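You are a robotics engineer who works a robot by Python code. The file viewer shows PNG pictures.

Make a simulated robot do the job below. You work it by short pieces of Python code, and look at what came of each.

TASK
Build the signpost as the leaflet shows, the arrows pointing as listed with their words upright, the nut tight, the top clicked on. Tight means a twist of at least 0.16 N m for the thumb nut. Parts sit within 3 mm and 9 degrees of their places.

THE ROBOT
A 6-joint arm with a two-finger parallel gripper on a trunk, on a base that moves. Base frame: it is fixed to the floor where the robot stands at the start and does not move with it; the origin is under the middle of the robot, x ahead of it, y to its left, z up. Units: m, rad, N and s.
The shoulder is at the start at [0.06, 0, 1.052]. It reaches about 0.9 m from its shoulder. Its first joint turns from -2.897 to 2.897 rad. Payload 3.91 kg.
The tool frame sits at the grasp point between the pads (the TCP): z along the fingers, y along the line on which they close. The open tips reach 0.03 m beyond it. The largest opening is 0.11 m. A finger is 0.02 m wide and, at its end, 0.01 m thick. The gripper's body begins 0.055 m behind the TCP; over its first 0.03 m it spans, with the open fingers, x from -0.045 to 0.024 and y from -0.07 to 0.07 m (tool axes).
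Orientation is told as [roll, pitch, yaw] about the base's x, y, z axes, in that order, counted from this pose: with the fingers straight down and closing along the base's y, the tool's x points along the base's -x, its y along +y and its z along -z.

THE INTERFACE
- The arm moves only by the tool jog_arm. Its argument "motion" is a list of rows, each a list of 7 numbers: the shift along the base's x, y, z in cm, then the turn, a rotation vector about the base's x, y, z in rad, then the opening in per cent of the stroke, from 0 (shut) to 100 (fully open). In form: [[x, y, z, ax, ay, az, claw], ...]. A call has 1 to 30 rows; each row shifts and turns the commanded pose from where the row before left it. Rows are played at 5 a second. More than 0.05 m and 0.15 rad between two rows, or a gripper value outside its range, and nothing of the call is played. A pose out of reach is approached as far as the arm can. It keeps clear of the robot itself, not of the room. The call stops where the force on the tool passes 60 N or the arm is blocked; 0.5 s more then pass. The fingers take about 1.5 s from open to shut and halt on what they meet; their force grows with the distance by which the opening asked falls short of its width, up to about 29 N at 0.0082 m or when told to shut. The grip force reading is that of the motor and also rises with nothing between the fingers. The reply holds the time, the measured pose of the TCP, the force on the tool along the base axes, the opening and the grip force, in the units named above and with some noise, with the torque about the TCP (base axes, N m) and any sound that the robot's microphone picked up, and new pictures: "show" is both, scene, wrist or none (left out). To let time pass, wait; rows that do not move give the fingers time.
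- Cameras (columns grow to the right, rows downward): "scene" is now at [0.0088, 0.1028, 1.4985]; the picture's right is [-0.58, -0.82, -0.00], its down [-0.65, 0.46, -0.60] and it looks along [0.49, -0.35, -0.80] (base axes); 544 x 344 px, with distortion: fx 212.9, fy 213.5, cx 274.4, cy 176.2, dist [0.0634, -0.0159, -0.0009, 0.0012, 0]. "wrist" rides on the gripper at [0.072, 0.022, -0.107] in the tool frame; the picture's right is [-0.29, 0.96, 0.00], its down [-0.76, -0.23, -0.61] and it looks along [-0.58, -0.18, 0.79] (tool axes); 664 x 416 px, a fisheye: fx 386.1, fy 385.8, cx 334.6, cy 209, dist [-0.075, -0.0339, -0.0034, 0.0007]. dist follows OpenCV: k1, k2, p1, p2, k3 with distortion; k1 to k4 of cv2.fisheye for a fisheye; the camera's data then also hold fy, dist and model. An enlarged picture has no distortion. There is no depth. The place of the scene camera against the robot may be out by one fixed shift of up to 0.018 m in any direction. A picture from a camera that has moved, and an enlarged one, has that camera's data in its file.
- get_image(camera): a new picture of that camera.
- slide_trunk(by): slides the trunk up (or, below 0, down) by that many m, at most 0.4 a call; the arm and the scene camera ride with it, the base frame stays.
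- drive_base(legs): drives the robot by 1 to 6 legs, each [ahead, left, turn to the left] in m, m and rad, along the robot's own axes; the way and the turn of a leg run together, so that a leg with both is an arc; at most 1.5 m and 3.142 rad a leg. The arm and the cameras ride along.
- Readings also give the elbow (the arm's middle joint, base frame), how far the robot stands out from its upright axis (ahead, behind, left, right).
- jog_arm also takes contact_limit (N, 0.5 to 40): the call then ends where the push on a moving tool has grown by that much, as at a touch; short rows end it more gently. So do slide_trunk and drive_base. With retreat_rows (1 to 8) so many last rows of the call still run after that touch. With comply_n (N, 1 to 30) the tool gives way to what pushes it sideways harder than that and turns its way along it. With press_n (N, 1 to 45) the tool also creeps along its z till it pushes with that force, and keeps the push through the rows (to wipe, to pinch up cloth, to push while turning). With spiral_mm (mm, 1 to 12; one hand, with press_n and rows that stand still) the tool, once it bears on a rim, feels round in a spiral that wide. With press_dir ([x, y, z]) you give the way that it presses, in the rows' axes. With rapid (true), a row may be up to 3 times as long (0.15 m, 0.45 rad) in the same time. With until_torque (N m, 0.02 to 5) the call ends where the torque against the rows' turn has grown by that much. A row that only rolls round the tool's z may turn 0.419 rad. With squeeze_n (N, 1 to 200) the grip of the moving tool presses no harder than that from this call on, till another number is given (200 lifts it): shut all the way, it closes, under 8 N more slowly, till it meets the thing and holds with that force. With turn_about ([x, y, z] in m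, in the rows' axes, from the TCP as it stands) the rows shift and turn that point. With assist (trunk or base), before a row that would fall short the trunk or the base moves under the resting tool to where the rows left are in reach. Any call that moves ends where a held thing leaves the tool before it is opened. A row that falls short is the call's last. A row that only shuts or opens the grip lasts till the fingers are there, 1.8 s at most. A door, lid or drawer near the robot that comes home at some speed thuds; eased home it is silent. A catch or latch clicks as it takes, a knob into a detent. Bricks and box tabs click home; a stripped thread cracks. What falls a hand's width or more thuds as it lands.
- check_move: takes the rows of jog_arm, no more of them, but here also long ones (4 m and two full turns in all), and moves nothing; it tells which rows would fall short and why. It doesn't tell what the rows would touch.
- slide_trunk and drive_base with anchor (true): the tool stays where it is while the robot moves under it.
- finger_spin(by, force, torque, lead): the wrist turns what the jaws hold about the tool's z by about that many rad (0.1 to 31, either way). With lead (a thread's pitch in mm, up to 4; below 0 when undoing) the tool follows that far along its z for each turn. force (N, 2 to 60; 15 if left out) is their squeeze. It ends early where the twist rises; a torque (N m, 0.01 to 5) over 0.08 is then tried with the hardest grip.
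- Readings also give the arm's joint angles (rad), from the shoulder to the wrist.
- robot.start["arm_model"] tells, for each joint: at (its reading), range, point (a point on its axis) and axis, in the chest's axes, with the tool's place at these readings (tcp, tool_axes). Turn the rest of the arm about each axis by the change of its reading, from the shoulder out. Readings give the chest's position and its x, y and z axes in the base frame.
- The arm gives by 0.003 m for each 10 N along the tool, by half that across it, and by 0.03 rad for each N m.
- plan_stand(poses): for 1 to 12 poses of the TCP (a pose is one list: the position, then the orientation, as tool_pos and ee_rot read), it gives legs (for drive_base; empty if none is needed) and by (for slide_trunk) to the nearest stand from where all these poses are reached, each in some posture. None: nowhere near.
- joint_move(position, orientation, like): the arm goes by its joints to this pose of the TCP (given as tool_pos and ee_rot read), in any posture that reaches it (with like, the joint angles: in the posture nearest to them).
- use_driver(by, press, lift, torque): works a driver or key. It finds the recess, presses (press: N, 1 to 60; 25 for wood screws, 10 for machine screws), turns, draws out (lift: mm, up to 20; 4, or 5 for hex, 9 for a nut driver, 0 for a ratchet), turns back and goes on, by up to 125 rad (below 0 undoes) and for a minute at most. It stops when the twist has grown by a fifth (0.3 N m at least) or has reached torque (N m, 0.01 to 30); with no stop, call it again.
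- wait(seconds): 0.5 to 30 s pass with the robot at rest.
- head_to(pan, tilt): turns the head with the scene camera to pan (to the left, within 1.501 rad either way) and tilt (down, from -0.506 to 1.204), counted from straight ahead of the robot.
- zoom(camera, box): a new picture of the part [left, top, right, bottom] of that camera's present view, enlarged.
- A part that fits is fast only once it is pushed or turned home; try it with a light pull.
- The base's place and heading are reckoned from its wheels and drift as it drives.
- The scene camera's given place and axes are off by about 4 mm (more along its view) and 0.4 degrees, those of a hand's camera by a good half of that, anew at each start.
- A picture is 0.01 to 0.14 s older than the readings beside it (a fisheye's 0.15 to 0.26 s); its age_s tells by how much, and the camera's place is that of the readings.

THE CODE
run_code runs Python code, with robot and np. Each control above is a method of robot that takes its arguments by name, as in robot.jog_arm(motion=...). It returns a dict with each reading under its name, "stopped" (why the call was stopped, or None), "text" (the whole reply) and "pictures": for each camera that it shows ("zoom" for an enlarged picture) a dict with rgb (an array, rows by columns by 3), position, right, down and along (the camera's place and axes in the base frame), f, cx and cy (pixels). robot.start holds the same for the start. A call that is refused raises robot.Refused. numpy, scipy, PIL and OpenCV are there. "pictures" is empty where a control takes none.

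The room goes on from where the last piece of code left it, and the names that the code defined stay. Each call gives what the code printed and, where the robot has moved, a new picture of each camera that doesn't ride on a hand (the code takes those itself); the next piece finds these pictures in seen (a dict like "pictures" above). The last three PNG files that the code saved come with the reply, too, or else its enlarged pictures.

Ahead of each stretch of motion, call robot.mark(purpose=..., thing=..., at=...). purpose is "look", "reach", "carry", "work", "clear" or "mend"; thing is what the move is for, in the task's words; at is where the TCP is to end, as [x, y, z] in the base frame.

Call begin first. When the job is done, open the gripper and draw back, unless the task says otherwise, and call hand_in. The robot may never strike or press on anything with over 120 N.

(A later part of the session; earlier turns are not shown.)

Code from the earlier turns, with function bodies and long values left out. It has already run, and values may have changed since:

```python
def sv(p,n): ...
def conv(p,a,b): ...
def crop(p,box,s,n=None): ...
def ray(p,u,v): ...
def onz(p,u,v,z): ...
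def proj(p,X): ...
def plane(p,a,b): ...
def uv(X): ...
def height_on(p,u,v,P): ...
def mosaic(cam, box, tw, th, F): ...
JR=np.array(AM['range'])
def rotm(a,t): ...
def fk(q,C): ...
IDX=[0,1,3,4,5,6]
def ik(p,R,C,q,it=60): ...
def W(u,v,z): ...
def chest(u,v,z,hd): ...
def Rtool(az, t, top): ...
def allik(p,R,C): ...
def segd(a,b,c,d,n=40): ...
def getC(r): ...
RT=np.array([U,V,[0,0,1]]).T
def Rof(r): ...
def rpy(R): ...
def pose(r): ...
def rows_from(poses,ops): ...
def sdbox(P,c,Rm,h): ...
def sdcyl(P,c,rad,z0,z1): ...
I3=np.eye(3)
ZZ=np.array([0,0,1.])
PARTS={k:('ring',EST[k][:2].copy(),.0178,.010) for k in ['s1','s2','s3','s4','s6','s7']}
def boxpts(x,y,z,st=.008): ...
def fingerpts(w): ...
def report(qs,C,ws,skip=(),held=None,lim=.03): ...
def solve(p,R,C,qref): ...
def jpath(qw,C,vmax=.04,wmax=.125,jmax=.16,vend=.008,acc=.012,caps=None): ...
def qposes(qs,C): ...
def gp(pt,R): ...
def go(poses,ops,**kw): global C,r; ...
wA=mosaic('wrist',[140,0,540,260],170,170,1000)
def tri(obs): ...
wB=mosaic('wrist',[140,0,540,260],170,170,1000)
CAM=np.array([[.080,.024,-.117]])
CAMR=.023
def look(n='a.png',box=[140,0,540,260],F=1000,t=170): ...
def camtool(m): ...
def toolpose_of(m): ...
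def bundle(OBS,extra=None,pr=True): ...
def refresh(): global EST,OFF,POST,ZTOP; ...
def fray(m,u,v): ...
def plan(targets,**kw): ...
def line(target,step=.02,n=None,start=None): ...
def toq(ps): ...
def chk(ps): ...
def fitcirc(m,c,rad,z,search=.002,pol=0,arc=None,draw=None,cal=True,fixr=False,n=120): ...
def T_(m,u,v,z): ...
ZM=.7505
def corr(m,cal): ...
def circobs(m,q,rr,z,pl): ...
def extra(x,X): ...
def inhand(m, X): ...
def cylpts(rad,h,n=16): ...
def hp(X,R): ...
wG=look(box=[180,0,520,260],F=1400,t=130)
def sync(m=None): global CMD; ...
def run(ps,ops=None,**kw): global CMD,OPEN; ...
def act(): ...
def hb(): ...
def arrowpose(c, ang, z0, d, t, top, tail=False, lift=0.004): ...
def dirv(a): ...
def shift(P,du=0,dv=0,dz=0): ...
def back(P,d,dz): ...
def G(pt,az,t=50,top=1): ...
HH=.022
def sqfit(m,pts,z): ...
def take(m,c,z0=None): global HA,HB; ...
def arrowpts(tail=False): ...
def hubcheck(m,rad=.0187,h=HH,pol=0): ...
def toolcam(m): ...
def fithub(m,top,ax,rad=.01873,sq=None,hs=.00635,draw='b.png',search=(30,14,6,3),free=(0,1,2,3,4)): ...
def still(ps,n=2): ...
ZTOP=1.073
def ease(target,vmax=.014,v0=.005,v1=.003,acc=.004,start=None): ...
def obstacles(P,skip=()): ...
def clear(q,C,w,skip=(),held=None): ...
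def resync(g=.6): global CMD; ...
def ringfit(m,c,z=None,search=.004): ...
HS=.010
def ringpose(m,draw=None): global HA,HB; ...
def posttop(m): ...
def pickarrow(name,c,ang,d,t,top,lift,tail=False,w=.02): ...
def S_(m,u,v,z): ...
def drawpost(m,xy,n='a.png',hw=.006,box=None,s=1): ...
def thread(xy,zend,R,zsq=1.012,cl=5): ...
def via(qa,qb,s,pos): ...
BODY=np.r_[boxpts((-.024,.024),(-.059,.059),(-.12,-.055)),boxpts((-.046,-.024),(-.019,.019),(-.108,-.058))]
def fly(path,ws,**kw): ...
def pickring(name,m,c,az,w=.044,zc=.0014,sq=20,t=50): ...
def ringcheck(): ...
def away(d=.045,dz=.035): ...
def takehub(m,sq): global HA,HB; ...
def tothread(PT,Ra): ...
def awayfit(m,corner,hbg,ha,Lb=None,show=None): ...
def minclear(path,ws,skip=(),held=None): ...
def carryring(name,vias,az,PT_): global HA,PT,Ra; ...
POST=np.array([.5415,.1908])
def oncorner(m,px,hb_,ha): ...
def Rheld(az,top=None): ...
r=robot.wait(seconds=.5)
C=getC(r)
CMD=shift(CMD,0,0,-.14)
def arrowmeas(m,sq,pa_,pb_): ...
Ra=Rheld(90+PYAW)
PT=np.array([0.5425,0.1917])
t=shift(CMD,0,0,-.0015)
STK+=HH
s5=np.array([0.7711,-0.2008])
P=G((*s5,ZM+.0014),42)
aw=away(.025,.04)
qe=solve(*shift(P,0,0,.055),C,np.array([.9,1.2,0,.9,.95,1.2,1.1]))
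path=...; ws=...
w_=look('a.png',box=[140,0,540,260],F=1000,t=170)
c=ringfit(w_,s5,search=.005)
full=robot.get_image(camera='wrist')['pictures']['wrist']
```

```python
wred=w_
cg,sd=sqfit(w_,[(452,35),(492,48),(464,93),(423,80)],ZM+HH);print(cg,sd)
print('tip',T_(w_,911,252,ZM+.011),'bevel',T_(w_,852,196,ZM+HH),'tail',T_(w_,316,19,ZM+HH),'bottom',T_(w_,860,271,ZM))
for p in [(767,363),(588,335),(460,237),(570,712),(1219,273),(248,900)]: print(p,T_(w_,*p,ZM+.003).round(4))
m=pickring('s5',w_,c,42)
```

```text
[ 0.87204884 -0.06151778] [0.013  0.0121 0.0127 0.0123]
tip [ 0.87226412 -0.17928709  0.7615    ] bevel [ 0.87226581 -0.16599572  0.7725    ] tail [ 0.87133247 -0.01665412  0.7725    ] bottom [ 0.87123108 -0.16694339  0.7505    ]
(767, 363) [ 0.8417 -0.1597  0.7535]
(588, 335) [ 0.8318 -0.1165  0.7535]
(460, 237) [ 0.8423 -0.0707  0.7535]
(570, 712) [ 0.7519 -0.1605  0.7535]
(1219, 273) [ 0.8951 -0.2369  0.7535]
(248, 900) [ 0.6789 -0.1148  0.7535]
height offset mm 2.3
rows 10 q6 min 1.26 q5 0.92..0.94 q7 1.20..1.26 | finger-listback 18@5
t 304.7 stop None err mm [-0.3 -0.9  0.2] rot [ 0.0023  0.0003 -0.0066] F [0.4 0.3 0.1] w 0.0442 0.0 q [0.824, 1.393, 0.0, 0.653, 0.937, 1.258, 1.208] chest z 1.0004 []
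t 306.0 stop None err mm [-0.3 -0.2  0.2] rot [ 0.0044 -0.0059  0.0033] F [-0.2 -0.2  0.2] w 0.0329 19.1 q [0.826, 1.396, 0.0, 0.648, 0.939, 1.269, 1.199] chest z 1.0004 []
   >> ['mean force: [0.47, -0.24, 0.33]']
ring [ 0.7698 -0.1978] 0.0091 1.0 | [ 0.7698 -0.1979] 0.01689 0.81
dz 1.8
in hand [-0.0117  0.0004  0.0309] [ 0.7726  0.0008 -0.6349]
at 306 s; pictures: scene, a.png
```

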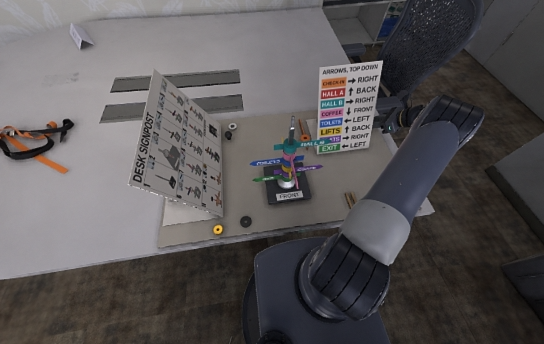

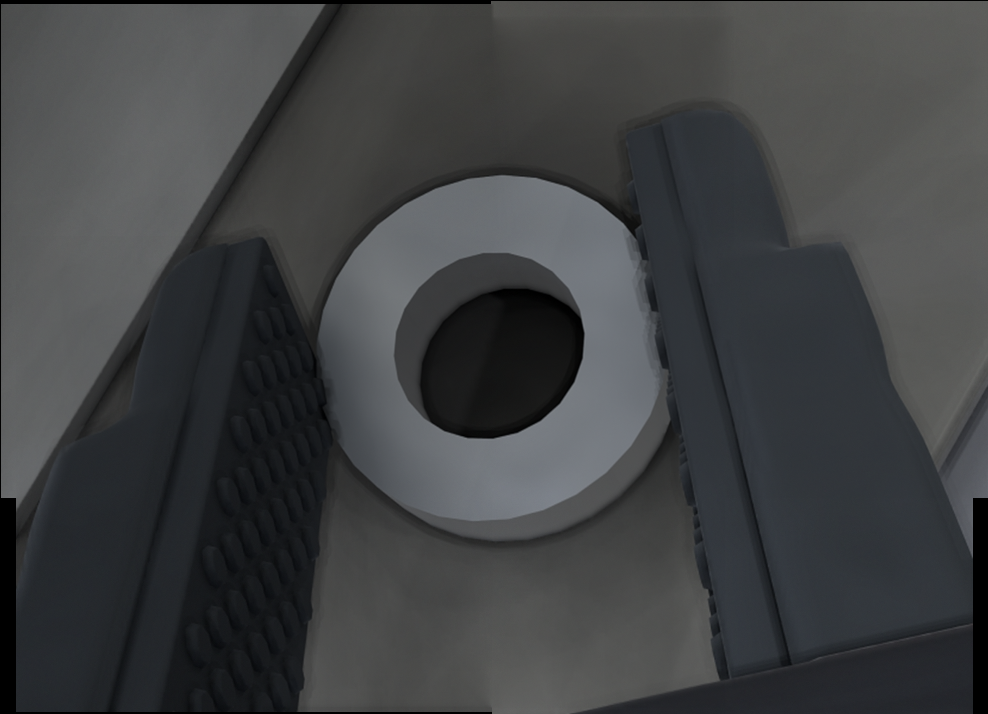

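```python
PARTS['red']=('arrow',np.array([0.872,-0.0615]),-np.pi/2,None)
ok=carryring('sixth spacer',[((0.715,-0.225,0.85),42),((0.59,-0.14,1.0),50),((0.54,0.06,1.10),63)],72,(0.5418,0.1907))
print(ok)
report(toq(ease(hp((*PT,STK),Ra))),C,.046,skip=('stack',),lim=.03)
```

```text
rows 24 q6 min 1.26 q5 0.83..0.94 q7 1.10..1.27 | held-mat 1@0, finger-mat 3@0, held-post 11@24, finger-post 13@24, finger-listback 18@2, held-listback 22@0, body-list 22@0, finger-list 30@3
t 312.2 stop None err mm [-0.1 -0.5 -0.3] rot [-0.0007 -0.0024  0.0026] F [-0.1  0.3 -0.8] w 0.0329 18.3 q [0.433, 0.077, 0.0, 1.785, 0.88, 1.477, 1.269] chest z 0.9986 []
   >> ['mean force: [0.22, 0.03, -0.21]']
held bottom [0.5422 0.1897 1.0801] tilt [-0.0007  0.0014] cmd [0.5418 0.1907 1.081 ]
shift mm [-0.  0.  0.] pitch deg 0.0 roll -0.0 inl 0.99
off [ 0.0004 -0.001 ]
True
rows 9 q6 min 1.27 q5 0.88..0.93 q7 1.00..1.27 | finger-teal 3@9, finger-post 14@4
at 312 s; pictures: scene, b.png
```

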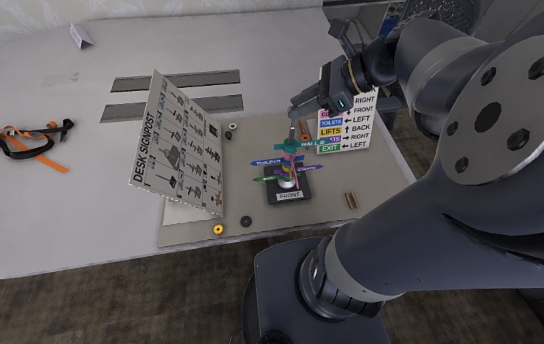

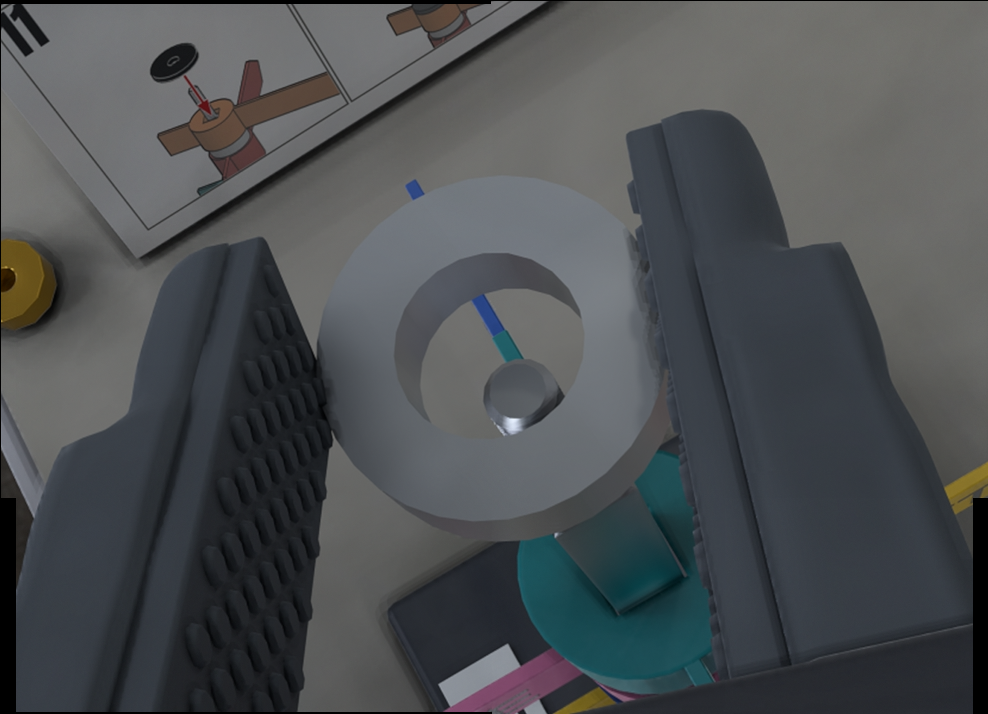

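```python
PT=np.array([0.5418,0.191])
ok=thread(PT,STK+.0005,Ra,zsq=1.022)
print(ok)
m=look('b.png',box=[200,60,480,260],F=1300,t=140)
print(ringpose(m))
```

```text
t 315.3 stop None err mm [-0.2 -0.2  0.5] rot [-0.0006 -0.0018  0.0033] F [0.2 1.4 0. ] w 0.0329 19.0 q [0.433, 0.157, 0.0, 1.899, 0.904, 1.354, 1.117] chest z 0.9986 []
t 316.7 stop None err mm [-0.2  0.8  0.2] rot [-0.0007 -0.0024  0.0026] F [ 0.2 -0.3  0. ] w 0.0328 18.7 q [0.429, 0.236, 0.0, 1.962, 0.934, 1.267, 1.002] chest z 0.9986 []
held bottom [0.5426 0.191  0.9806] tilt [-0.0015  0.0002] cmd [0.5418 0.191  0.981 ]
True
shift mm [-0.2 -0.1  0.3] pitch deg 0.1 roll 0.0 inl 0.91
(array([-0.00413557,  0.00032578,  0.02483871]), array([ 7.71759246e-01,  4.74768108e-04, -6.35914649e-01]))
at 317 s; pictures: scene, b.png
```

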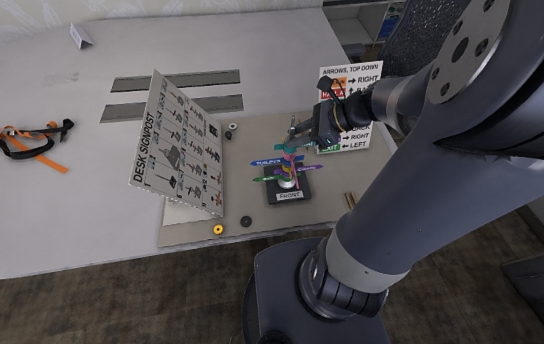

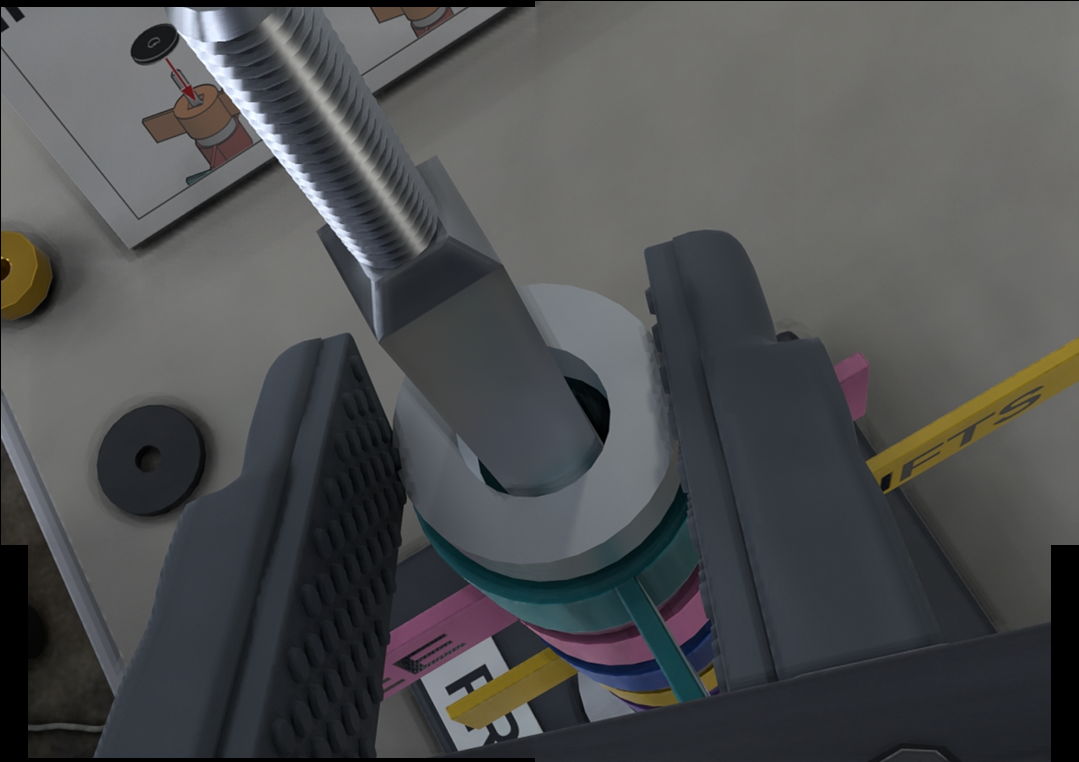

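```python
robot.mark(purpose='clear',thing='sixth spacer',at=CMD[0].tolist())
resync(.6);t=shift(CMD,0,0,-.001);run([CMD,t,t],[0,.046])
STK+=HS;PARTS['stack']=('stack',POST,.019,STK);print(STK)
print(C)
print(BODY.min(0),BODY.max(0),CAM,CAMR)
print(r['text'])
```

```text
t 317.4 stop None err mm [-0.6 -0.8 -1.2] rot [-0.0005 -0.0009  0.0016] F [0.5 0.6 0.3] w 0.0459 0.0 q [0.433, 0.239, 0.0, 1.962, 0.934, 1.267, 0.997] chest z 0.9986 []
0.9905000000000002
[[ 6.628e-01  7.488e-01  4.000e-04  2.125e-01]
 [-7.488e-01  6.628e-01  0.000e+00 -7.100e-03]
 [-3.000e-04 -3.000e-04  1.000e+00  9.986e-01]
 [ 0.000e+00  0.000e+00  0.000e+00  1.000e+00]]
[-0.046 -0.059 -0.12 ] [ 0.024  0.059 -0.055] [[ 0.08   0.024 -0.117]] 0.023
clock: 317.4
tool_pos: [0.4858, -0.2864, 1.0072]
ee_rot: [0.003, 0.883, -2.727]
ft_force: [0.8, 0.0, 0.3]
moment: [0.01, 0.01, 0.02]
grip_width: 0.0459
finger_force: 0.0
joint angles: [0.433, 0.239, 0.0, 1.962, 0.934, 1.267, 0.997]
elbow: [0.267, -0.1069, 1.3591]
joints allow a turn about the tool's z of: [1.92, -4.014]
trunk travel left (down, up): [-0.44, 0.15]
robot x, y, heading: [0.2092, -0.004, -0.847]
stands out: [0.436, 0.296, 0.296, 0.296]
chest position: [0.2125, -0.0071, 0.9986]
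chest axes: [[0.6628, -0.7488, -0.0003], [0.7488, 0.6628, -0.0003], [0.0004, 0.0, 1.0]]
head pan, tilt: [-0.15, 1.028]
at 317 s; pictures: scene
```

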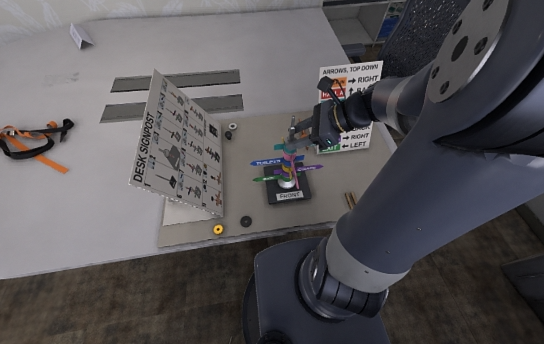

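```python
names=[k for k,v in globals().items() if isinstance(v,dict) and 'rgb' in v and 'position' in v]
good=[]
for k in names:
    v=globals()[k]
    try:
        q=proj(v,W(0.722,0.082,0.76));d=(W(0.722,0.082,0.76)-v['position'])@np.array(v['along'])
        h,w2_=v['rgb'].shape[:2]
        if d>0 and 0<q[0]<w2_ and 0<q[1]<h: good.append(k);print(k,uv(v['position']),np.round(q),v['rgb'].shape,round(v['f']))
    except Exception as e: print(k,e)
ms2=mosaic('scene',[285,50,400,175],45,45,2000);sv(ms2,'a.png')
```

```text
m0 [-0.0713  0.0746  1.4985] [973. 552.] (1158, 1825, 3) 1400
m2 [-0.0713  0.0746  1.4985] [201. 199.] (1206, 975, 3) 2800
m3 [-0.0713  0.0746  1.4985] [920. 419.] (914, 981, 3) 2800
m4 [-0.0713  0.0746  1.4985] [901. 403.] (1000, 1572, 3) 640
g [0.1616 0.2954 1.5782] [489. 806.] (1018, 944, 3) 2200
m5 [0.161  0.2941 1.5783] [982. 486.] (1177, 1741, 3) 1400
m6 [0.161  0.2941 1.5783] [1036.  546.] (1192, 1859, 3) 760
m7 [0.161  0.2941 1.5783] [146. 295.] (1212, 1272, 3) 2600
wA [0.471  0.0094 1.3086] [454. 630.] (916, 1431, 3) 1000
wB [0.4585 0.185  1.317 ] [884. 369.] (916, 1431, 3) 1000
gB [0.1616 0.2954 1.5782] [489. 806.] (1018, 944, 3) 2200
wG [0.4671 0.2732 1.2371] [564. 621.] (1231, 1643, 3) 1400
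wH [0.4928 0.2266 1.2018] [244. 244.] (894, 1075, 3) 2200
wI [0.4941 0.2259 1.139 ] [483. 614.] (1231, 1643, 3) 1400
wM [0.5182 0.2863 1.2414] [166. 754.] (1097, 1111, 3) 1600
wN [0.5181 0.2862 1.2414] [166. 755.] (1097, 1111, 3) 1600
wO [0.5183 0.2995 1.203 ] [154. 835.] (1097, 1111, 3) 1600
wP [0.5189 0.2993 1.1597] [ 92. 787.] (1097, 1111, 3) 1600
wT [0.4953 0.226  1.2346] [303. 216.] (714, 988, 3) 1600
sY [0.1625 0.2952 1.5782] [451. 597.] (786, 862, 3) 2600
sZ [0.1631 0.2946 1.5782] [572. 237.] (912, 984, 3) 2600
ms [0.1787 0.294  1.57  ] [565. 247.] (912, 984, 3) 2600
s_ [0.1619 0.2954 1.4382] [528. 686.] (763, 808, 3) 3000
full [ 0.7456 -0.251   0.9591] [ 3. 80.] (416, 664, 3) 386
at 317 s; pictures: a.png
```

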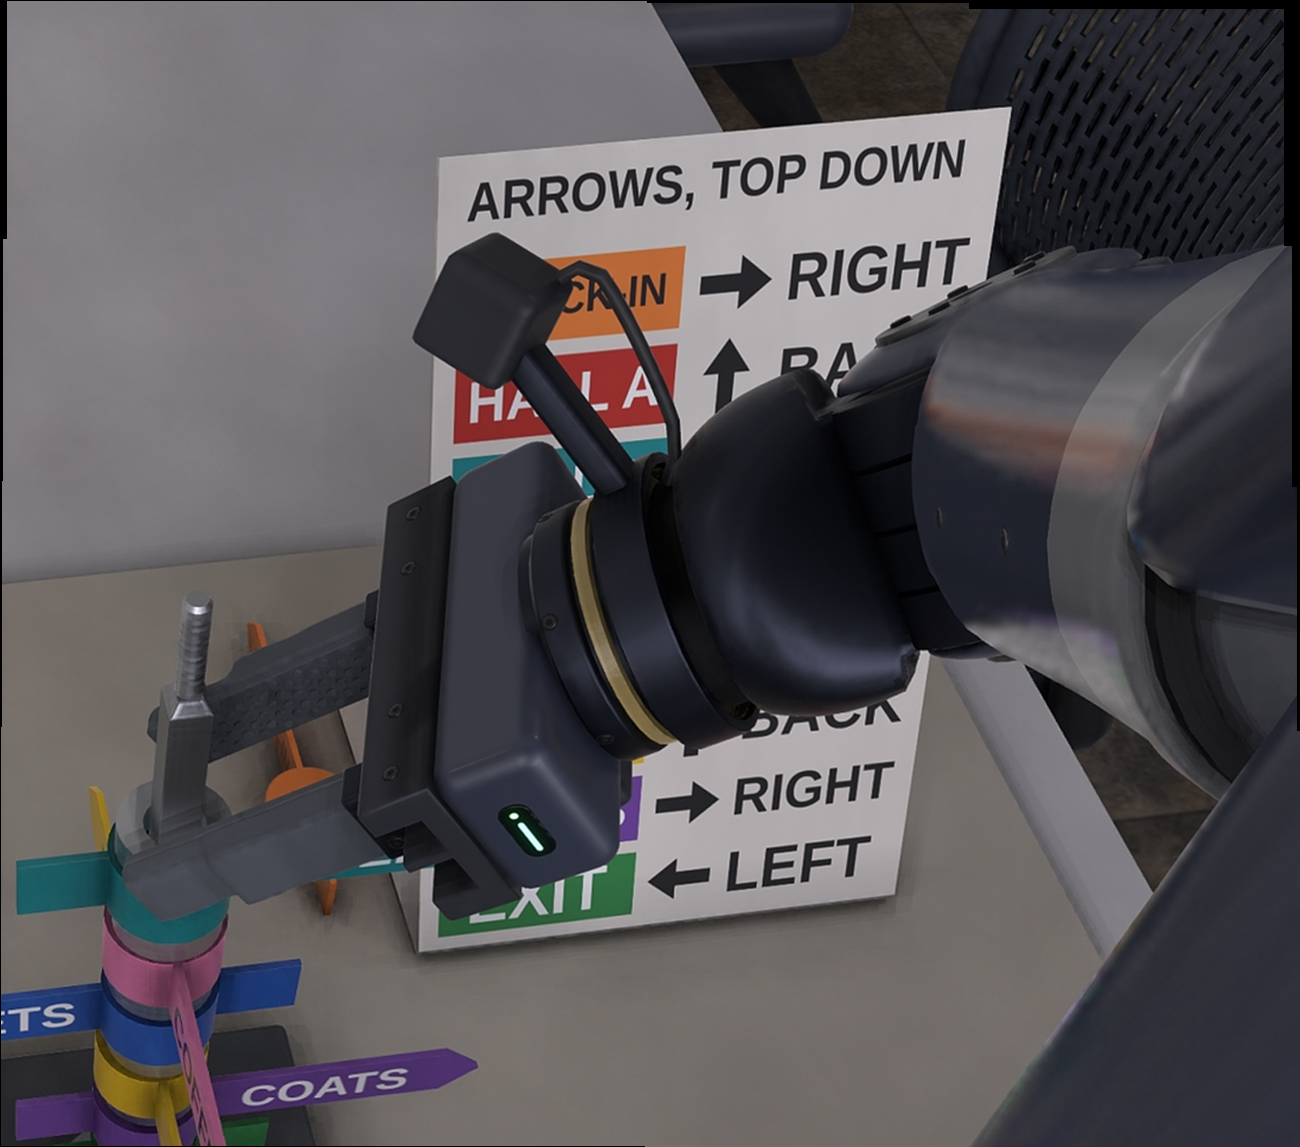

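```python
sv(wA,'a.png');sv(wB,'b.png');sv(wG,'c.png')
print(S_(ms2,420,952,ZM+.003),S_(ms2,895,893,ZM+.003))
for z_ in (1.0,1.01,1.02): print(S_(ms2,440,158,z_),S_(ms2,1011,107,z_))
```

```text
[0.65108613 0.04831689 0.7535    ] [ 0.65100429 -0.16134758  0.7535    ]
[0.82051641 0.04116039 1.        ] [ 0.81998035 -0.17421569  1.        ]
[0.80557413 0.04705126 1.01      ] [ 0.80505053 -0.16331666  1.01      ]
[0.79063185 0.05294212 1.02      ] [ 0.79012071 -0.15241762  1.02      ]
at 317 s; pictures: a.png, b.png, c.png
```

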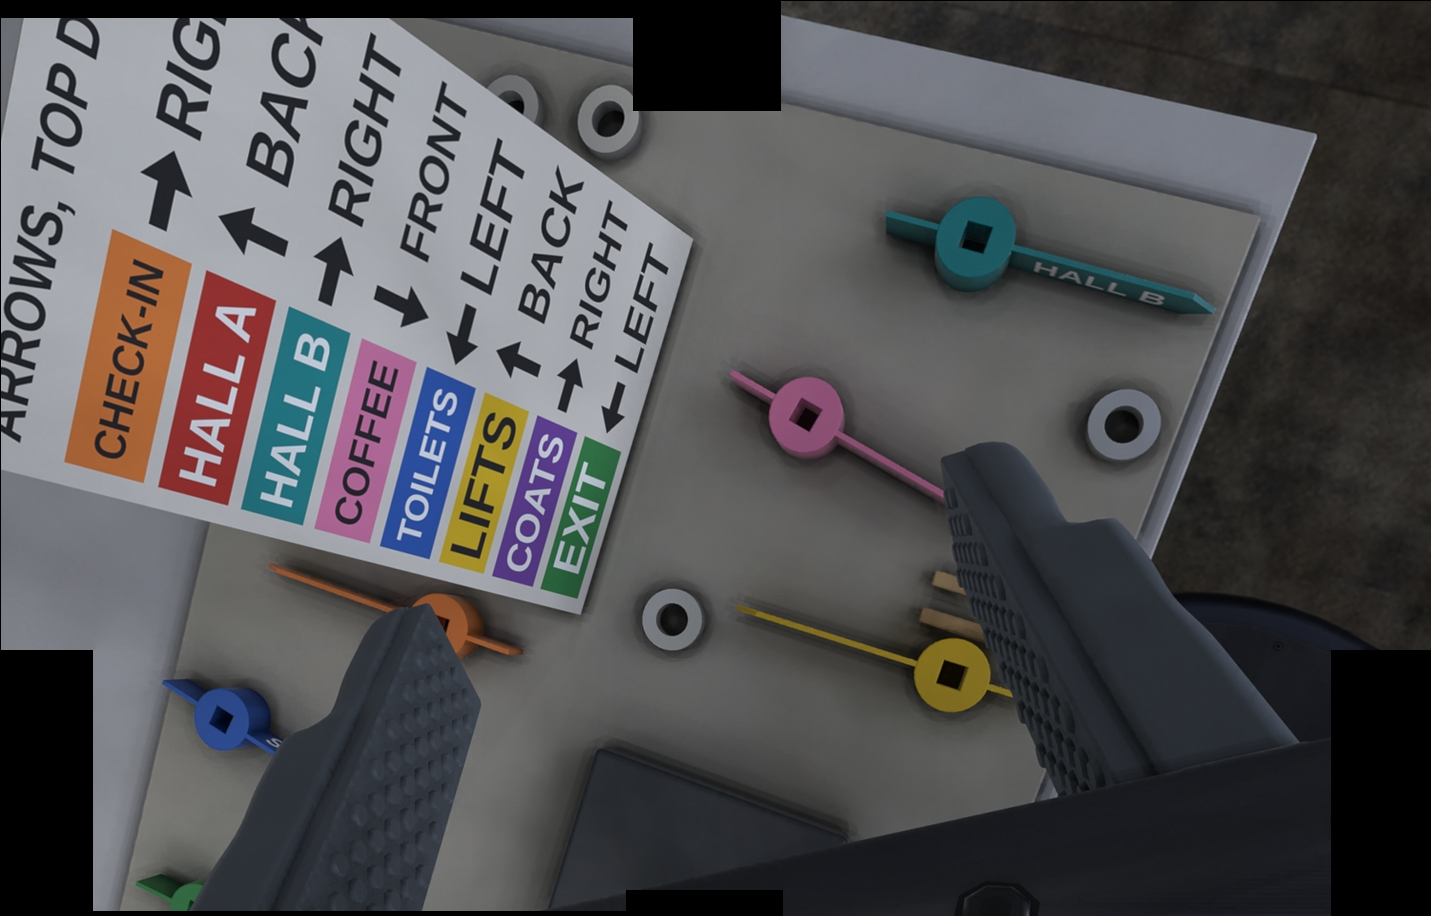

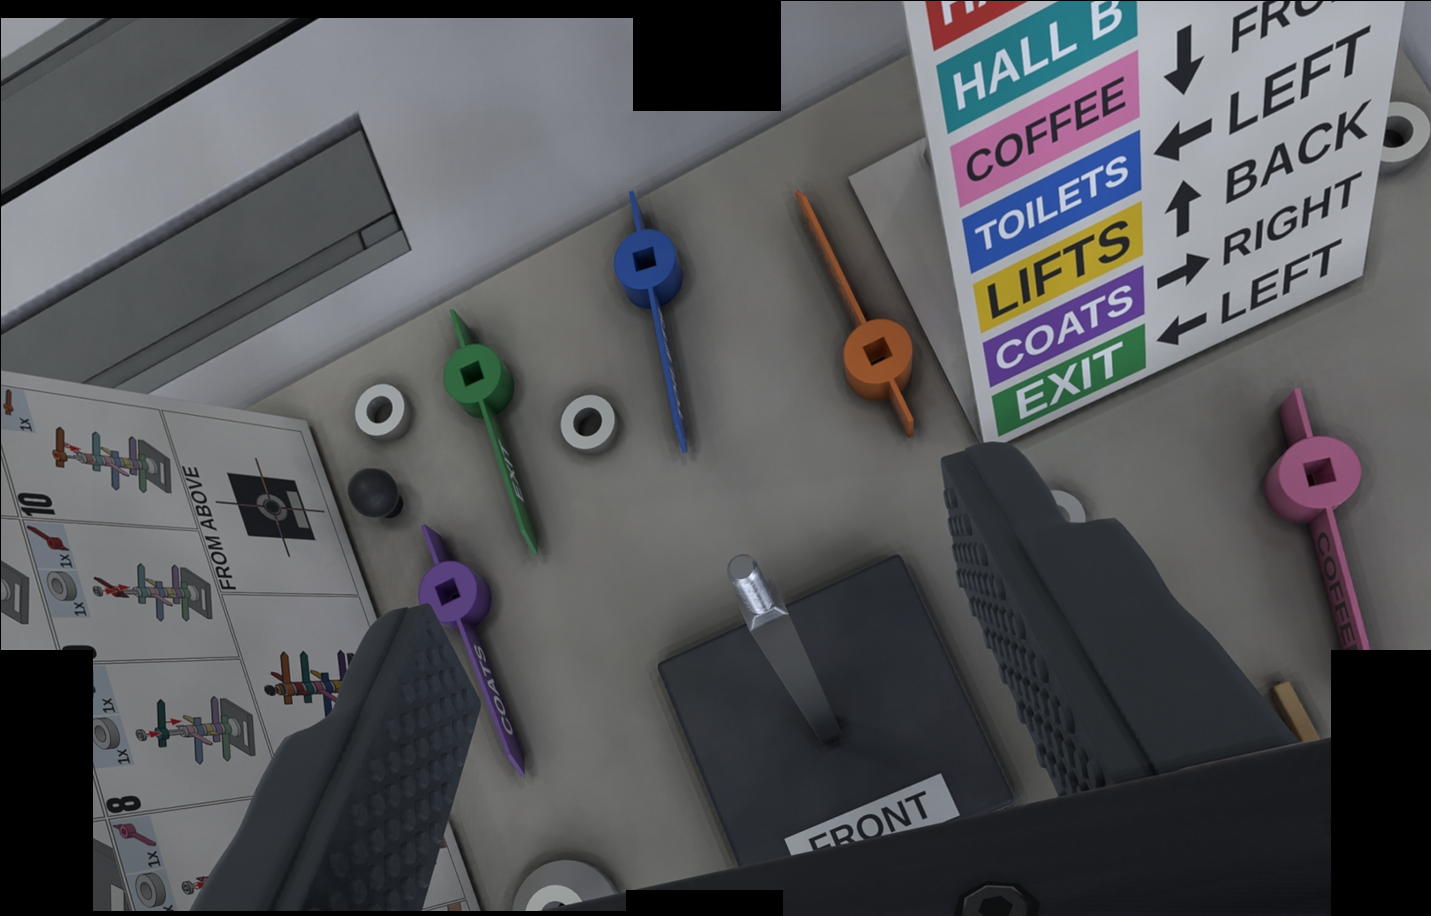

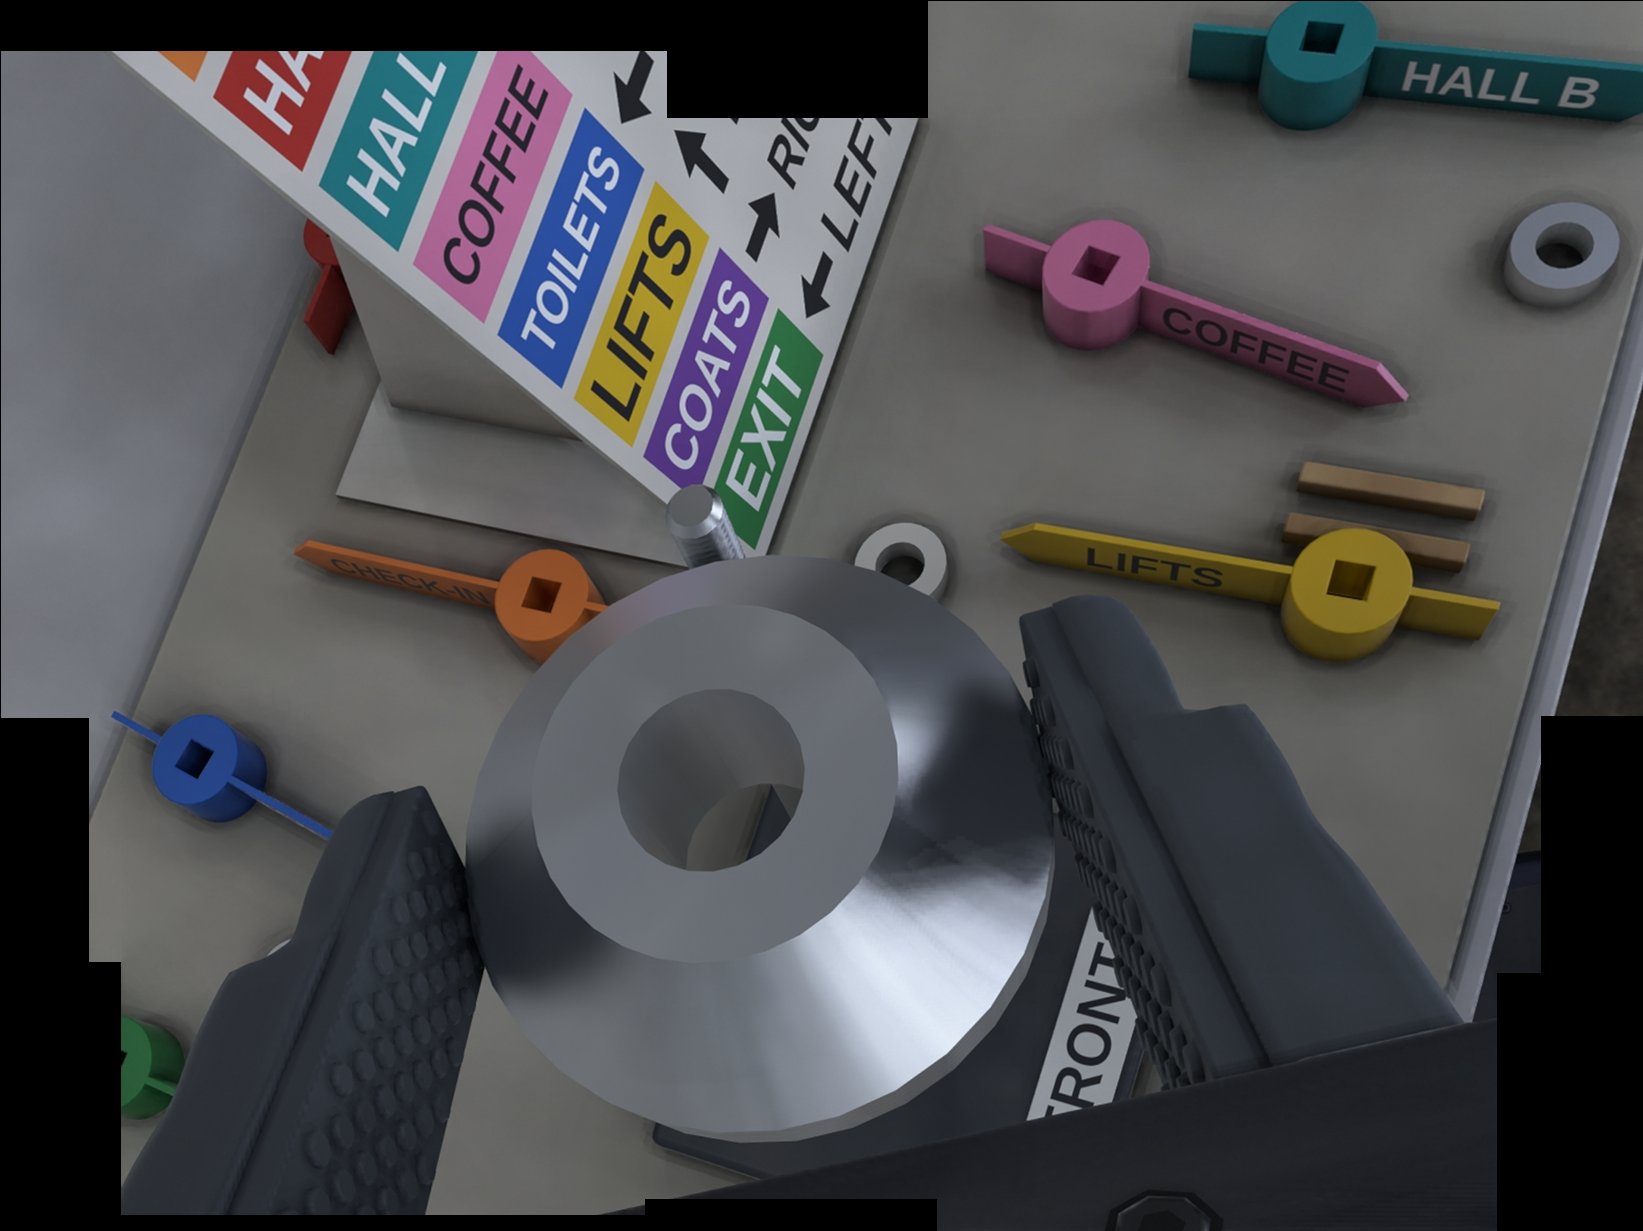

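```python
def onv(m,px,v):
    a=T_(m,*px,.76);b=T_(m,*px,.9);return a+(b-a)*(v-a[1])/(b[1]-a[1])
print(onv(wred,(588,335),-.1165),onv(wred,(160,18),-.1165))
print(T_(wG,338,494,ZM+.003),T_(wG,390,405,ZM+.003),onv(wG,(330,237),.005))
def _ob(P,skip=()):
    o={}
    o['mat']=sdbox(P,np.array([1.0,.7,ZM-.02]),I3,np.array([.63,.99,.02]))
    o['post']=sdcyl(P,POST,.0085,ZM,ZTOP)
    o['plate']=sdbox(P,np.r_[POST,ZM+.009],I3,np.array([.075,.075,.009]))
    c,s=np.cos(np.radians(30)),np.sin(np.radians(30))
    o['leaflet']=sdbox(P,np.array([.652,.419+.15*s+.003,ZM+.15*c]),np.array([[1,0,0],[0,s,c],[0,-c,s]]).T,np.array([.208,.151,.003]))
    o['list']=sdbox(P,np.array([.650+.15*s+.003,-.056,ZM+.15*c]),np.array([[0,1,0],[s,0,c],[c,0,-s]]).T,np.array([.106,.152,.003]))
    o['listfoot']=sdbox(P,np.array([.747,-.056,ZM+.002]),I3,np.array([.096,.106,.002]))
    # wedge behind the board
    d=np.c_[np.abs(P[:,1]+.056)-.061,-((P[:,0]-.653)*c-(P[:,2]-ZM)*s),(P[:,0]-.833)*WN[0]+(P[:,2]-ZM)*WN[1]]
    o['listback']=np.where(d.max(1)>0,np.linalg.norm(np.maximum(d,0),axis=1),d.max(1))
    for k,(ty,cc,a,h) in PARTS.items():
        if k in skip: continue
        if ty=='ring': o[k]=sdcyl(P,cc,a,ZM,ZM+h)
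        elif ty=='stack': o[k]=sdcyl(P,POST,a,ZM,h)
        else:
            z0=ZM if h is None else h; Rm=rotm(ZZ,a)
            o[k]=np.minimum(sdcyl(P,cc,.02,z0,z0+.022),sdbox(P,np.r_[cc,z0+.011]+Rm[:,0]*.037,Rm,np.array([.082,.002,.011])))
    return {k:v for k,v in o.items() if k not in skip}
a_=onv(wred,(160,18),-.1165)-onv(wred,(588,335),-.1165);WN=np.array([a_[2],-a_[0]]);WN/=np.linalg.norm(WN);print(WN)
import time
t0=time.time();q_=np.array(r['joint angles']);[clear(q_,C,.04) for _ in range(10)];print((time.time()-t0)/10)
t0=time.time();[ik(*shift(CMD,.1,.1,0),C,q_) for _ in range(10)];print((time.time()-t0)/10)
print(uv(C[:3,3]),np.array(JR).round(2))
```

```text
[ 0.83175142 -0.1165      0.75351838] [ 0.79863933 -0.1165      0.86825124]
[0.83922557 0.04718567 0.7535    ] [0.83096158 0.00384968 0.7535    ] [0.79929959 0.005      0.85737235]
[0.96078775 0.27728488]
0.03261418342590332
0.008313369750976563
[0.1459 0.1546 0.9986] [[-2.86  2.86]
 [-1.47  2.06]
 [ 0.    0.  ]
 [ 0.03  2.65]
 [-2.86  2.86]
 [-2.01  2.01]
 [-3.    3.  ]]
at 317 s; pictures: none, as the robot has not moved
```

```python
def handclear(P,w,skip=()):
    p,R=P;L=lambda a,b,n:a+np.linspace(0,1,n)[:,None]*(b-a)
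    g={'finger':(fingerpts(w)@R.T+p,0),'body':(BODY@R.T+p,0),'cam':(CAM@R.T+p,CAMR),'wrist':(L(p-R[:,2]*.15,p-R[:,2]*.205,3),.056)}
    allp=np.concatenate([v[0] for v in g.values()]);rad=np.concatenate([np.full(len(v[0]),v[1]) for v in g.values()]);nm=np.concatenate([[k]*len(v[0]) for k,v in g.items()])
    o=_ob(allp@RT,skip);best=min(((d-rad).min(),nm[(d-rad).argmin()]+'-'+k) for k,d in o.items());return best
def hubpose(c,z0,az,t,top,lift=.005):
    R=Rtool(az,t,top);tt=np.radians(t)
    # the fingers' centre line meets the hub's axis 13 mm up; the lowest corner is `lift` over the bottom
    back_=(.013-lift-.01*np.sin(tt))/np.cos(tt)
    return (W(*c,z0+.013)-R@np.array([0,0,.03-back_]),R)
cr=np.array([0.872,-0.0615]);co=np.array([0.723,0.082])
PS0=dict(PARTS)
print('RED')
for top in (1,0):
    for az in (-135,-120,-105,-90,-75,-60,60,75,90,105,120):
        print(top,az,[(t,int(1000*handclear(hubpose(cr,ZM,az,t,top),.048,('red','mat','listfoot'))[0])) for t in (0,10,20,30,40,50)])
    for tail in (True,False): print(top,'tail' if tail else 'blade',[(t,int(1000*handclear(arrowpose(cr,-90,ZM,.036 if tail else .04,t,top,tail=tail),.02,('red','mat','listfoot'))[0])) for t in (0,10,20,30,40,50)])
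PARTS['red']=('arrow',POST.copy(),0.,STK);PARTS['stack']=('stack',POST,.019,STK+.032)
print('ORANGE')
for top in (1,0):
    for az in (-150,-140,-130,-50,-40,-30):
        print(top,az,[(t,int(1000*(h:=handclear(hubpose(co,ZM,az,t,top),.048,('orange','mat','listfoot')))[0]),str(h[1])) for t in (10,20,30,40,50)])
    for tail in (True,False): print(top,'tail' if tail else 'blade',[(t,int(1000*(h:=handclear(arrowpose(co,0,ZM,.036 if tail else .04,t,top,tail=tail),.02,('orange','mat','listfoot')))[0]),str(h[1])) for t in (10,20,30,40,50)])
PARTS.clear();PARTS.update(PS0)
```

```text
RED
1 -135 [(0, -14), (10, 7), (20, 10), (30, 11), (40, 13), (50, 15)]
1 -120 [(0, -1), (10, 6), (20, 7), (30, 8), (40, 9), (50, 11)]
1 -105 [(0, 1), (10, 5), (20, 6), (30, 7), (40, 8), (50, 8)]
1 -90 [(0, 5), (10, 4), (20, 2), (30, 0), (40, 0), (50, 0)]
1 -75 [(0, 1), (10, -2), (20, -7), (30, -12), (40, -15), (50, -15)]
1 -60 [(0, 1), (10, -5), (20, -18), (30, -26), (40, -29), (50, -30)]
1 60 [(0, 1), (10, -5), (20, -18), (30, -26), (40, -25), (50, -25)]
1 75 [(0, 1), (10, -2), (20, -7), (30, -11), (40, -11), (50, -10)]
1 90 [(0, 5), (10, 4), (20, 2), (30, 1), (40, 1), (50, 3)]
1 105 [(0, 1), (10, 5), (20, 6), (30, 7), (40, 8), (50, 8)]
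1 120 [(0, 1), (10, 6), (20, 7), (30, 8), (40, 9), (50, 11)]
1 tail [(0, 5), (10, 4), (20, 4), (30, 4), (40, 5), (50, 13)]
1 blade [(0, 5), (10, 5), (20, 5), (30, 7), (40, 14), (50, 19)]
0 -135 [(0, 6), (10, 9), (20, 10), (30, 11), (40, 13), (50, 15)]
0 -120 [(0, 1), (10, 6), (20, 7), (30, 8), (40, 9), (50, 11)]
0 -105 [(0, 1), (10, 5), (20, 6), (30, 7), (40, 8), (50, 8)]
0 -90 [(0, 5), (10, 4), (20, 2), (30, 0), (40, 0), (50, 0)]
0 -75 [(0, 1), (10, -2), (20, -7), (30, -12), (40, -15), (50, -15)]
0 -60 [(0, 1), (10, -5), (20, -18), (30, -26), (40, -29), (50, -30)]
0 60 [(0, -1), (10, -5), (20, -18), (30, -26), (40, -25), (50, -25)]
0 75 [(0, 1), (10, -2), (20, -7), (30, -11), (40, -11), (50, -10)]
0 90 [(0, 5), (10, 4), (20, 2), (30, 1), (40, 1), (50, 3)]
0 105 [(0, 1), (10, 5), (20, 6), (30, 7), (40, 8), (50, 8)]
0 120 [(0, 1), (10, 6), (20, 7), (30, 8), (40, 9), (50, 11)]
0 tail [(0, 5), (10, 4), (20, 4), (30, 4), (40, 5), (50, 13)]
0 blade [(0, 5), (10, 5), (20, 5), (30, 7), (40, 14), (50, 19)]
ORANGE
1 -150 [(10, -8, 'wrist-list'), (20, 7, 'wrist-list'), (30, 30, 'wrist-list'), (40, 43, 'finger-listback'), (50, 44, 'finger-listback')]
1 -140 [(10, -3, 'wrist-list'), (20, 15, 'wrist-list'), (30, 38, 'wrist-list'), (40, 45, 'finger-listback'), (50, 46, 'finger-listback')]
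1 -130 [(10, 0, 'wrist-list'), (20, 21, 'wrist-list'), (30, 40, 'cam-list'), (40, 48, 'finger-listback'), (50, 49, 'finger-listback')]
1 -50 [(10, -18, 'cam-list'), (20, -6, 'wrist-red'), (30, -23, 'wrist-red'), (40, -31, 'wrist-yellow'), (50, -54, 'wrist-yellow')]
1 -40 [(10, -25, 'cam-list'), (20, -3, 'cam-list'), (30, -14, 'wrist-red'), (40, -31, 'wrist-pink'), (50, -42, 'wrist-pink')]
1 -30 [(10, -17, 'cam-list'), (20, -9, 'cam-list'), (30, 0, 'wrist-red'), (40, -23, 'wrist-pink'), (50, -42, 'wrist-stack')]
1 tail [(10, -14, 'cam-list'), (20, 1, 'finger-list'), (30, -21, 'wrist-teal'), (40, -38, 'wrist-teal'), (50, -27, 'wrist-purple')]
1 blade [(10, -23, 'wrist-list'), (20, -5, 'wrist-list'), (30, 17, 'body-listback'), (40, 17, 'body-listback'), (50, 17, 'body-listback')]
0 -150 [(10, -8, 'wrist-list'), (20, 7, 'wrist-list'), (30, 21, 'body-list'), (40, 36, 'body-list'), (50, 44, 'finger-listback')]
0 -140 [(10, -3, 'wrist-list'), (20, 9, 'body-list'), (30, 24, 'body-list'), (40, 40, 'body-list'), (50, 46, 'finger-listback')]
0 -130 [(10, -2, 'body-list'), (20, 12, 'body-list'), (30, 27, 'body-list'), (40, 44, 'body-list'), (50, 49, 'finger-listback')]
0 -50 [(10, -2, 'cam-yellow'), (20, -20, 'cam-yellow'), (30, -23, 'wrist-red'), (40, -31, 'wrist-yellow'), (50, -54, 'wrist-yellow')]
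0 -40 [(10, -1, 'body-list'), (20, -13, 'cam-yellow'), (30, -14, 'wrist-red'), (40, -31, 'wrist-pink'), (50, -42, 'wrist-pink')]
0 -30 [(10, -2, 'finger-list'), (20, -1, 'finger-list'), (30, -1, 'cam-yellow'), (40, -23, 'wrist-pink'), (50, -42, 'wrist-stack')]
0 tail [(10, -1, 'body-list'), (20, 1, 'finger-list'), (30, -21, 'wrist-teal'), (40, -38, 'wrist-teal'), (50, -27, 'wrist-purple')]
0 blade [(10, -23, 'wrist-list'), (20, -5, 'wrist-list'), (30, 17, 'body-listback'), (40, 17, 'body-listback'), (50, 17, 'body-listback')]
at 317 s; pictures: none, as the robot has not moved
```

```python
def standC(uc,vc,z,dh=0.):
    Cn=C.copy();Cn[:3,3]=W(uc,vc,z);Cn[:3,:3]=rotm(ZZ,dh)@C[:3,:3];return Cn
def armclear(q,Cn,skip=()):
    T,pts,ax=fk(q,Cn);L=lambda a,b,n:a+np.linspace(0,1,n)[:,None]*(b-a)
    fe=pts[5]+ (pts[4]-pts[5])/np.linalg.norm(pts[4]-pts[5])*.335
    g={'wristj':(L(pts[5]-ax[5]*.025,pts[5]+ax[5]*.025,3),.055),'fore':(L(pts[5],fe,24),.058),'upper':(L(pts[1],pts[3],12),.075)}
    allp=np.concatenate([v[0] for v in g.values()]);rad=np.concatenate([np.full(len(v[0]),v[1]) for v in g.values()]);nm=np.concatenate([[k]*len(v[0]) for k,v in g.items()])
    o=_ob(allp@RT,skip);return min(((d-rad).min(),str(nm[(d-rad).argmin()])+'-'+k) for k,d in o.items())
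def ev(P,Cn,skip=()):
    s=[q for q in allik(*P,Cn) if q[5]>0]
    if not s: return 'NO'
    q=s[0];d,n=armclear(q,Cn,skip);return '%s %s %d'%(np.round(q[IDX],2).tolist(),n,d*1000)
PS0=dict(PARTS)
cs1=np.array([0.845,0.368]);cb=np.array([0.786,0.386]);cw=np.array([0.417,0.35]);cn=np.array([0.404,0.436])
TD=lambda c,z,az:(W(*c,z),Rtool(az,0,1))
for st in [(0.22,-0.10,1.14),(0.27,-0.10,1.14),(0.27,-0.05,1.14),(0.27,-0.10,1.08),(0.30,-0.07,1.12)]:
    Cn=standC(*st);print('STAND',st)
    PARTS.clear();PARTS.update(PS0)
    print(' red pick',ev(arrowpose(cr,-90,ZM,.04,42,1),Cn))
    print(' red lift',ev(shift(arrowpose(cr,-90,ZM,.04,42,1),.02,-.02,.1),Cn))
    print(' red place',ev(arrowpose(POST,0,STK,.04,42,1),Cn),ev(arrowpose(POST,0,ZTOP+.02,.04,42,1),Cn))
    PARTS['red']=('arrow',POST.copy(),0.,STK);PARTS['stack']=('stack',POST,.019,STK+.032)
    for az,t in ((45,15),(90,25),(135,20)): print(' s1',az,t,ev(G((*cs1,ZM),az,t),Cn))
    print(' orange pick',ev(hubpose(co,ZM,-137,27,1),Cn))
    print(' orange place',ev(hubpose(POST,ZTOP+.01,133,27,1),Cn))
    print(' washer',ev(TD(cw,ZM+.03,90),Cn));print(' nut',ev(TD(cn,ZM+.03,90),Cn));print(' ball',ev(TD(cb,ZM+.05,90),Cn));print(' top',ev(TD(POST,1.12,90),Cn))
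PARTS.clear();PARTS.update(PS0)
```

```text
STAND (0.22, -0.1, 1.14)
 red pick [0.25, 1.58, 0.65, 0.76, 1.24, 0.94] fore-list 9
 red lift [0.28, 1.42, 0.66, 0.72, 1.37, 1.04] fore-list 52
 red place [-0.57, 0.92, 1.23, 0.37, 1.64, 0.47] fore-post 137 [-0.57, 0.77, 1.16, 0.39, 1.84, 0.56] wristj-listback 197
 s1 45 15 NO
 s1 90 25 NO
 s1 135 20 NO
 orange pick [-0.45, 1.42, 0.91, -0.14, 1.26, -0.22] wristj-list 30
 orange place [-0.57, 0.4, 1.67, 0.5, 1.21, 1.18] fore-post 190
 washer [-1.27, 1.22, 1.41, -0.0, 0.51, 2.85] wristj-blue 68
 nut [-1.34, 1.33, 1.07, -0.0, 0.73, 2.92] fore-leaflet 51
 ball NO
 top [-0.84, 0.35, 1.65, -0.0, 1.14, 2.41] fore-post 194
STAND (0.27, -0.1, 1.14)
 red pick [0.27, 1.47, 0.93, 0.8, 1.13, 0.8] fore-list 10
 red lift [0.3, 1.29, 0.94, 0.74, 1.26, 0.91] fore-list 62
 red place [-0.63, 0.83, 1.4, 0.4, 1.54, 0.48] fore-post 143 [-0.63, 0.67, 1.33, 0.41, 1.76, 0.57] wristj-listback 197
 s1 45 15 NO
 s1 90 25 [-0.63, 1.58, 0.52, 0.48, 0.83, 1.91] fore-red 16
 s1 135 20 NO
 orange pick [-0.49, 1.34, 1.13, -0.13, 1.13, -0.17] wristj-list 31
 orange place [-0.65, 0.3, 1.8, 0.52, 1.15, 1.23] fore-post 190
 washer [-1.38, 1.21, 1.46, -0.0, 0.48, 2.95] wristj-blue 69
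 nut NO
 ball [-0.82, 1.6, 0.35, -0.0, 1.19, 2.39] fore-post 5
 top [-0.94, 0.27, 1.75, -0.0, 1.12, 2.51] fore-post 194
STAND (0.27, -0.05, 1.14)
 red pick [0.36, 1.5, 0.85, 0.74, 1.2, 0.79] fore-list 3
 red lift [0.38, 1.33, 0.85, 0.69, 1.34, 0.89] fore-list 55
 red place [-0.54, 0.78, 1.51, 0.35, 1.51, 0.4] fore-post 144 [-0.54, 0.6, 1.44, 0.36, 1.75, 0.48] wristj-listback 197
 s1 45 15 [-0.67, 1.48, 0.73, 0.05, 0.67, 3.0] fore-red 38
 s1 90 25 [-0.57, 1.5, 0.72, 0.55, 0.75, 1.76] fore-red 32
 s1 135 20 [-0.58, 1.74, 0.15, 0.35, 1.34, 1.27] fore-red -5
 orange pick [-0.41, 1.31, 1.22, -0.17, 1.06, -0.22] wristj-list 30
 orange place [-0.52, 0.23, 1.88, 0.5, 1.19, 1.12] fore-post 190
 washer [-1.36, 1.16, 1.63, -0.0, 0.35, 2.93] wristj-blue 68
 nut [-1.42, 1.24, 1.33, -0.0, 0.57, 2.99] wristj-leaflet 51
 ball [-0.76, 1.47, 0.65, -0.0, 1.02, 2.33] fore-post 45
 top [-0.85, 0.17, 1.87, -0.0, 1.1, 2.42] fore-post 194
STAND (0.27, -0.1, 1.08)
 red pick [0.27, 1.33, 1.03, 0.78, 1.16, 0.83] fore-list 9
 red lift [0.3, 1.18, 0.98, 0.72, 1.32, 0.96] fore-list 56
 red place [-0.63, 0.73, 1.37, 0.41, 1.66, 0.53] fore-post 136 [-0.63, 0.59, 1.25, 0.43, 1.9, 0.64] wristj-listback 197
 s1 45 15 NO
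 s1 90 25 [-0.63, 1.44, 0.63, 0.47, 0.86, 1.93] fore-red 10
 s1 135 20 NO
 orange pick [-0.49, 1.2, 1.2, -0.12, 1.2, -0.18] wristj-list 31
 orange place [-0.65, 0.21, 1.7, 0.49, 1.32, 1.32] fore-post 190
 washer [-1.38, 1.06, 1.52, -0.0, 0.57, 2.95] wristj-blue 69
 nut NO
 ball [-0.82, 1.47, 0.44, -0.0, 1.23, 2.39] fore-post -3
 top [-0.94, 0.2, 1.64, -0.0, 1.3, 2.51] fore-post 194
STAND (0.3, -0.07, 1.12)
 red pick [0.34, 1.39, 1.06, 0.78, 1.12, 0.72] fore-list 7
 red lift [0.36, 1.21, 1.06, 0.72, 1.27, 0.85] fore-list 61
 red place [-0.61, 0.71, 1.56, 0.4, 1.51, 0.46] fore-post 144 [-0.61, 0.54, 1.47, 0.4, 1.75, 0.56] upper-teal 192
 s1 45 15 NO
 s1 90 25 [-0.62, 1.42, 0.84, 0.56, 0.7, 1.79] fore-red 41
 s1 135 20 [-0.63, 1.6, 0.38, 0.37, 1.23, 1.28] fore-red 22
 orange pick [-0.47, 1.24, 1.33, -0.15, 1.04, -0.18] wristj-list 31
 orange place [-0.63, 0.16, 1.89, 0.51, 1.2, 1.24] fore-post 190
 washer NO
 nut NO
 ball [-0.82, 1.41, 0.72, -0.0, 1.01, 2.39] upper-post 52
 top [-0.96, 0.14, 1.84, -0.0, 1.17, 2.53] upper-teal 192
at 317 s; pictures: none, as the robot has not moved
```

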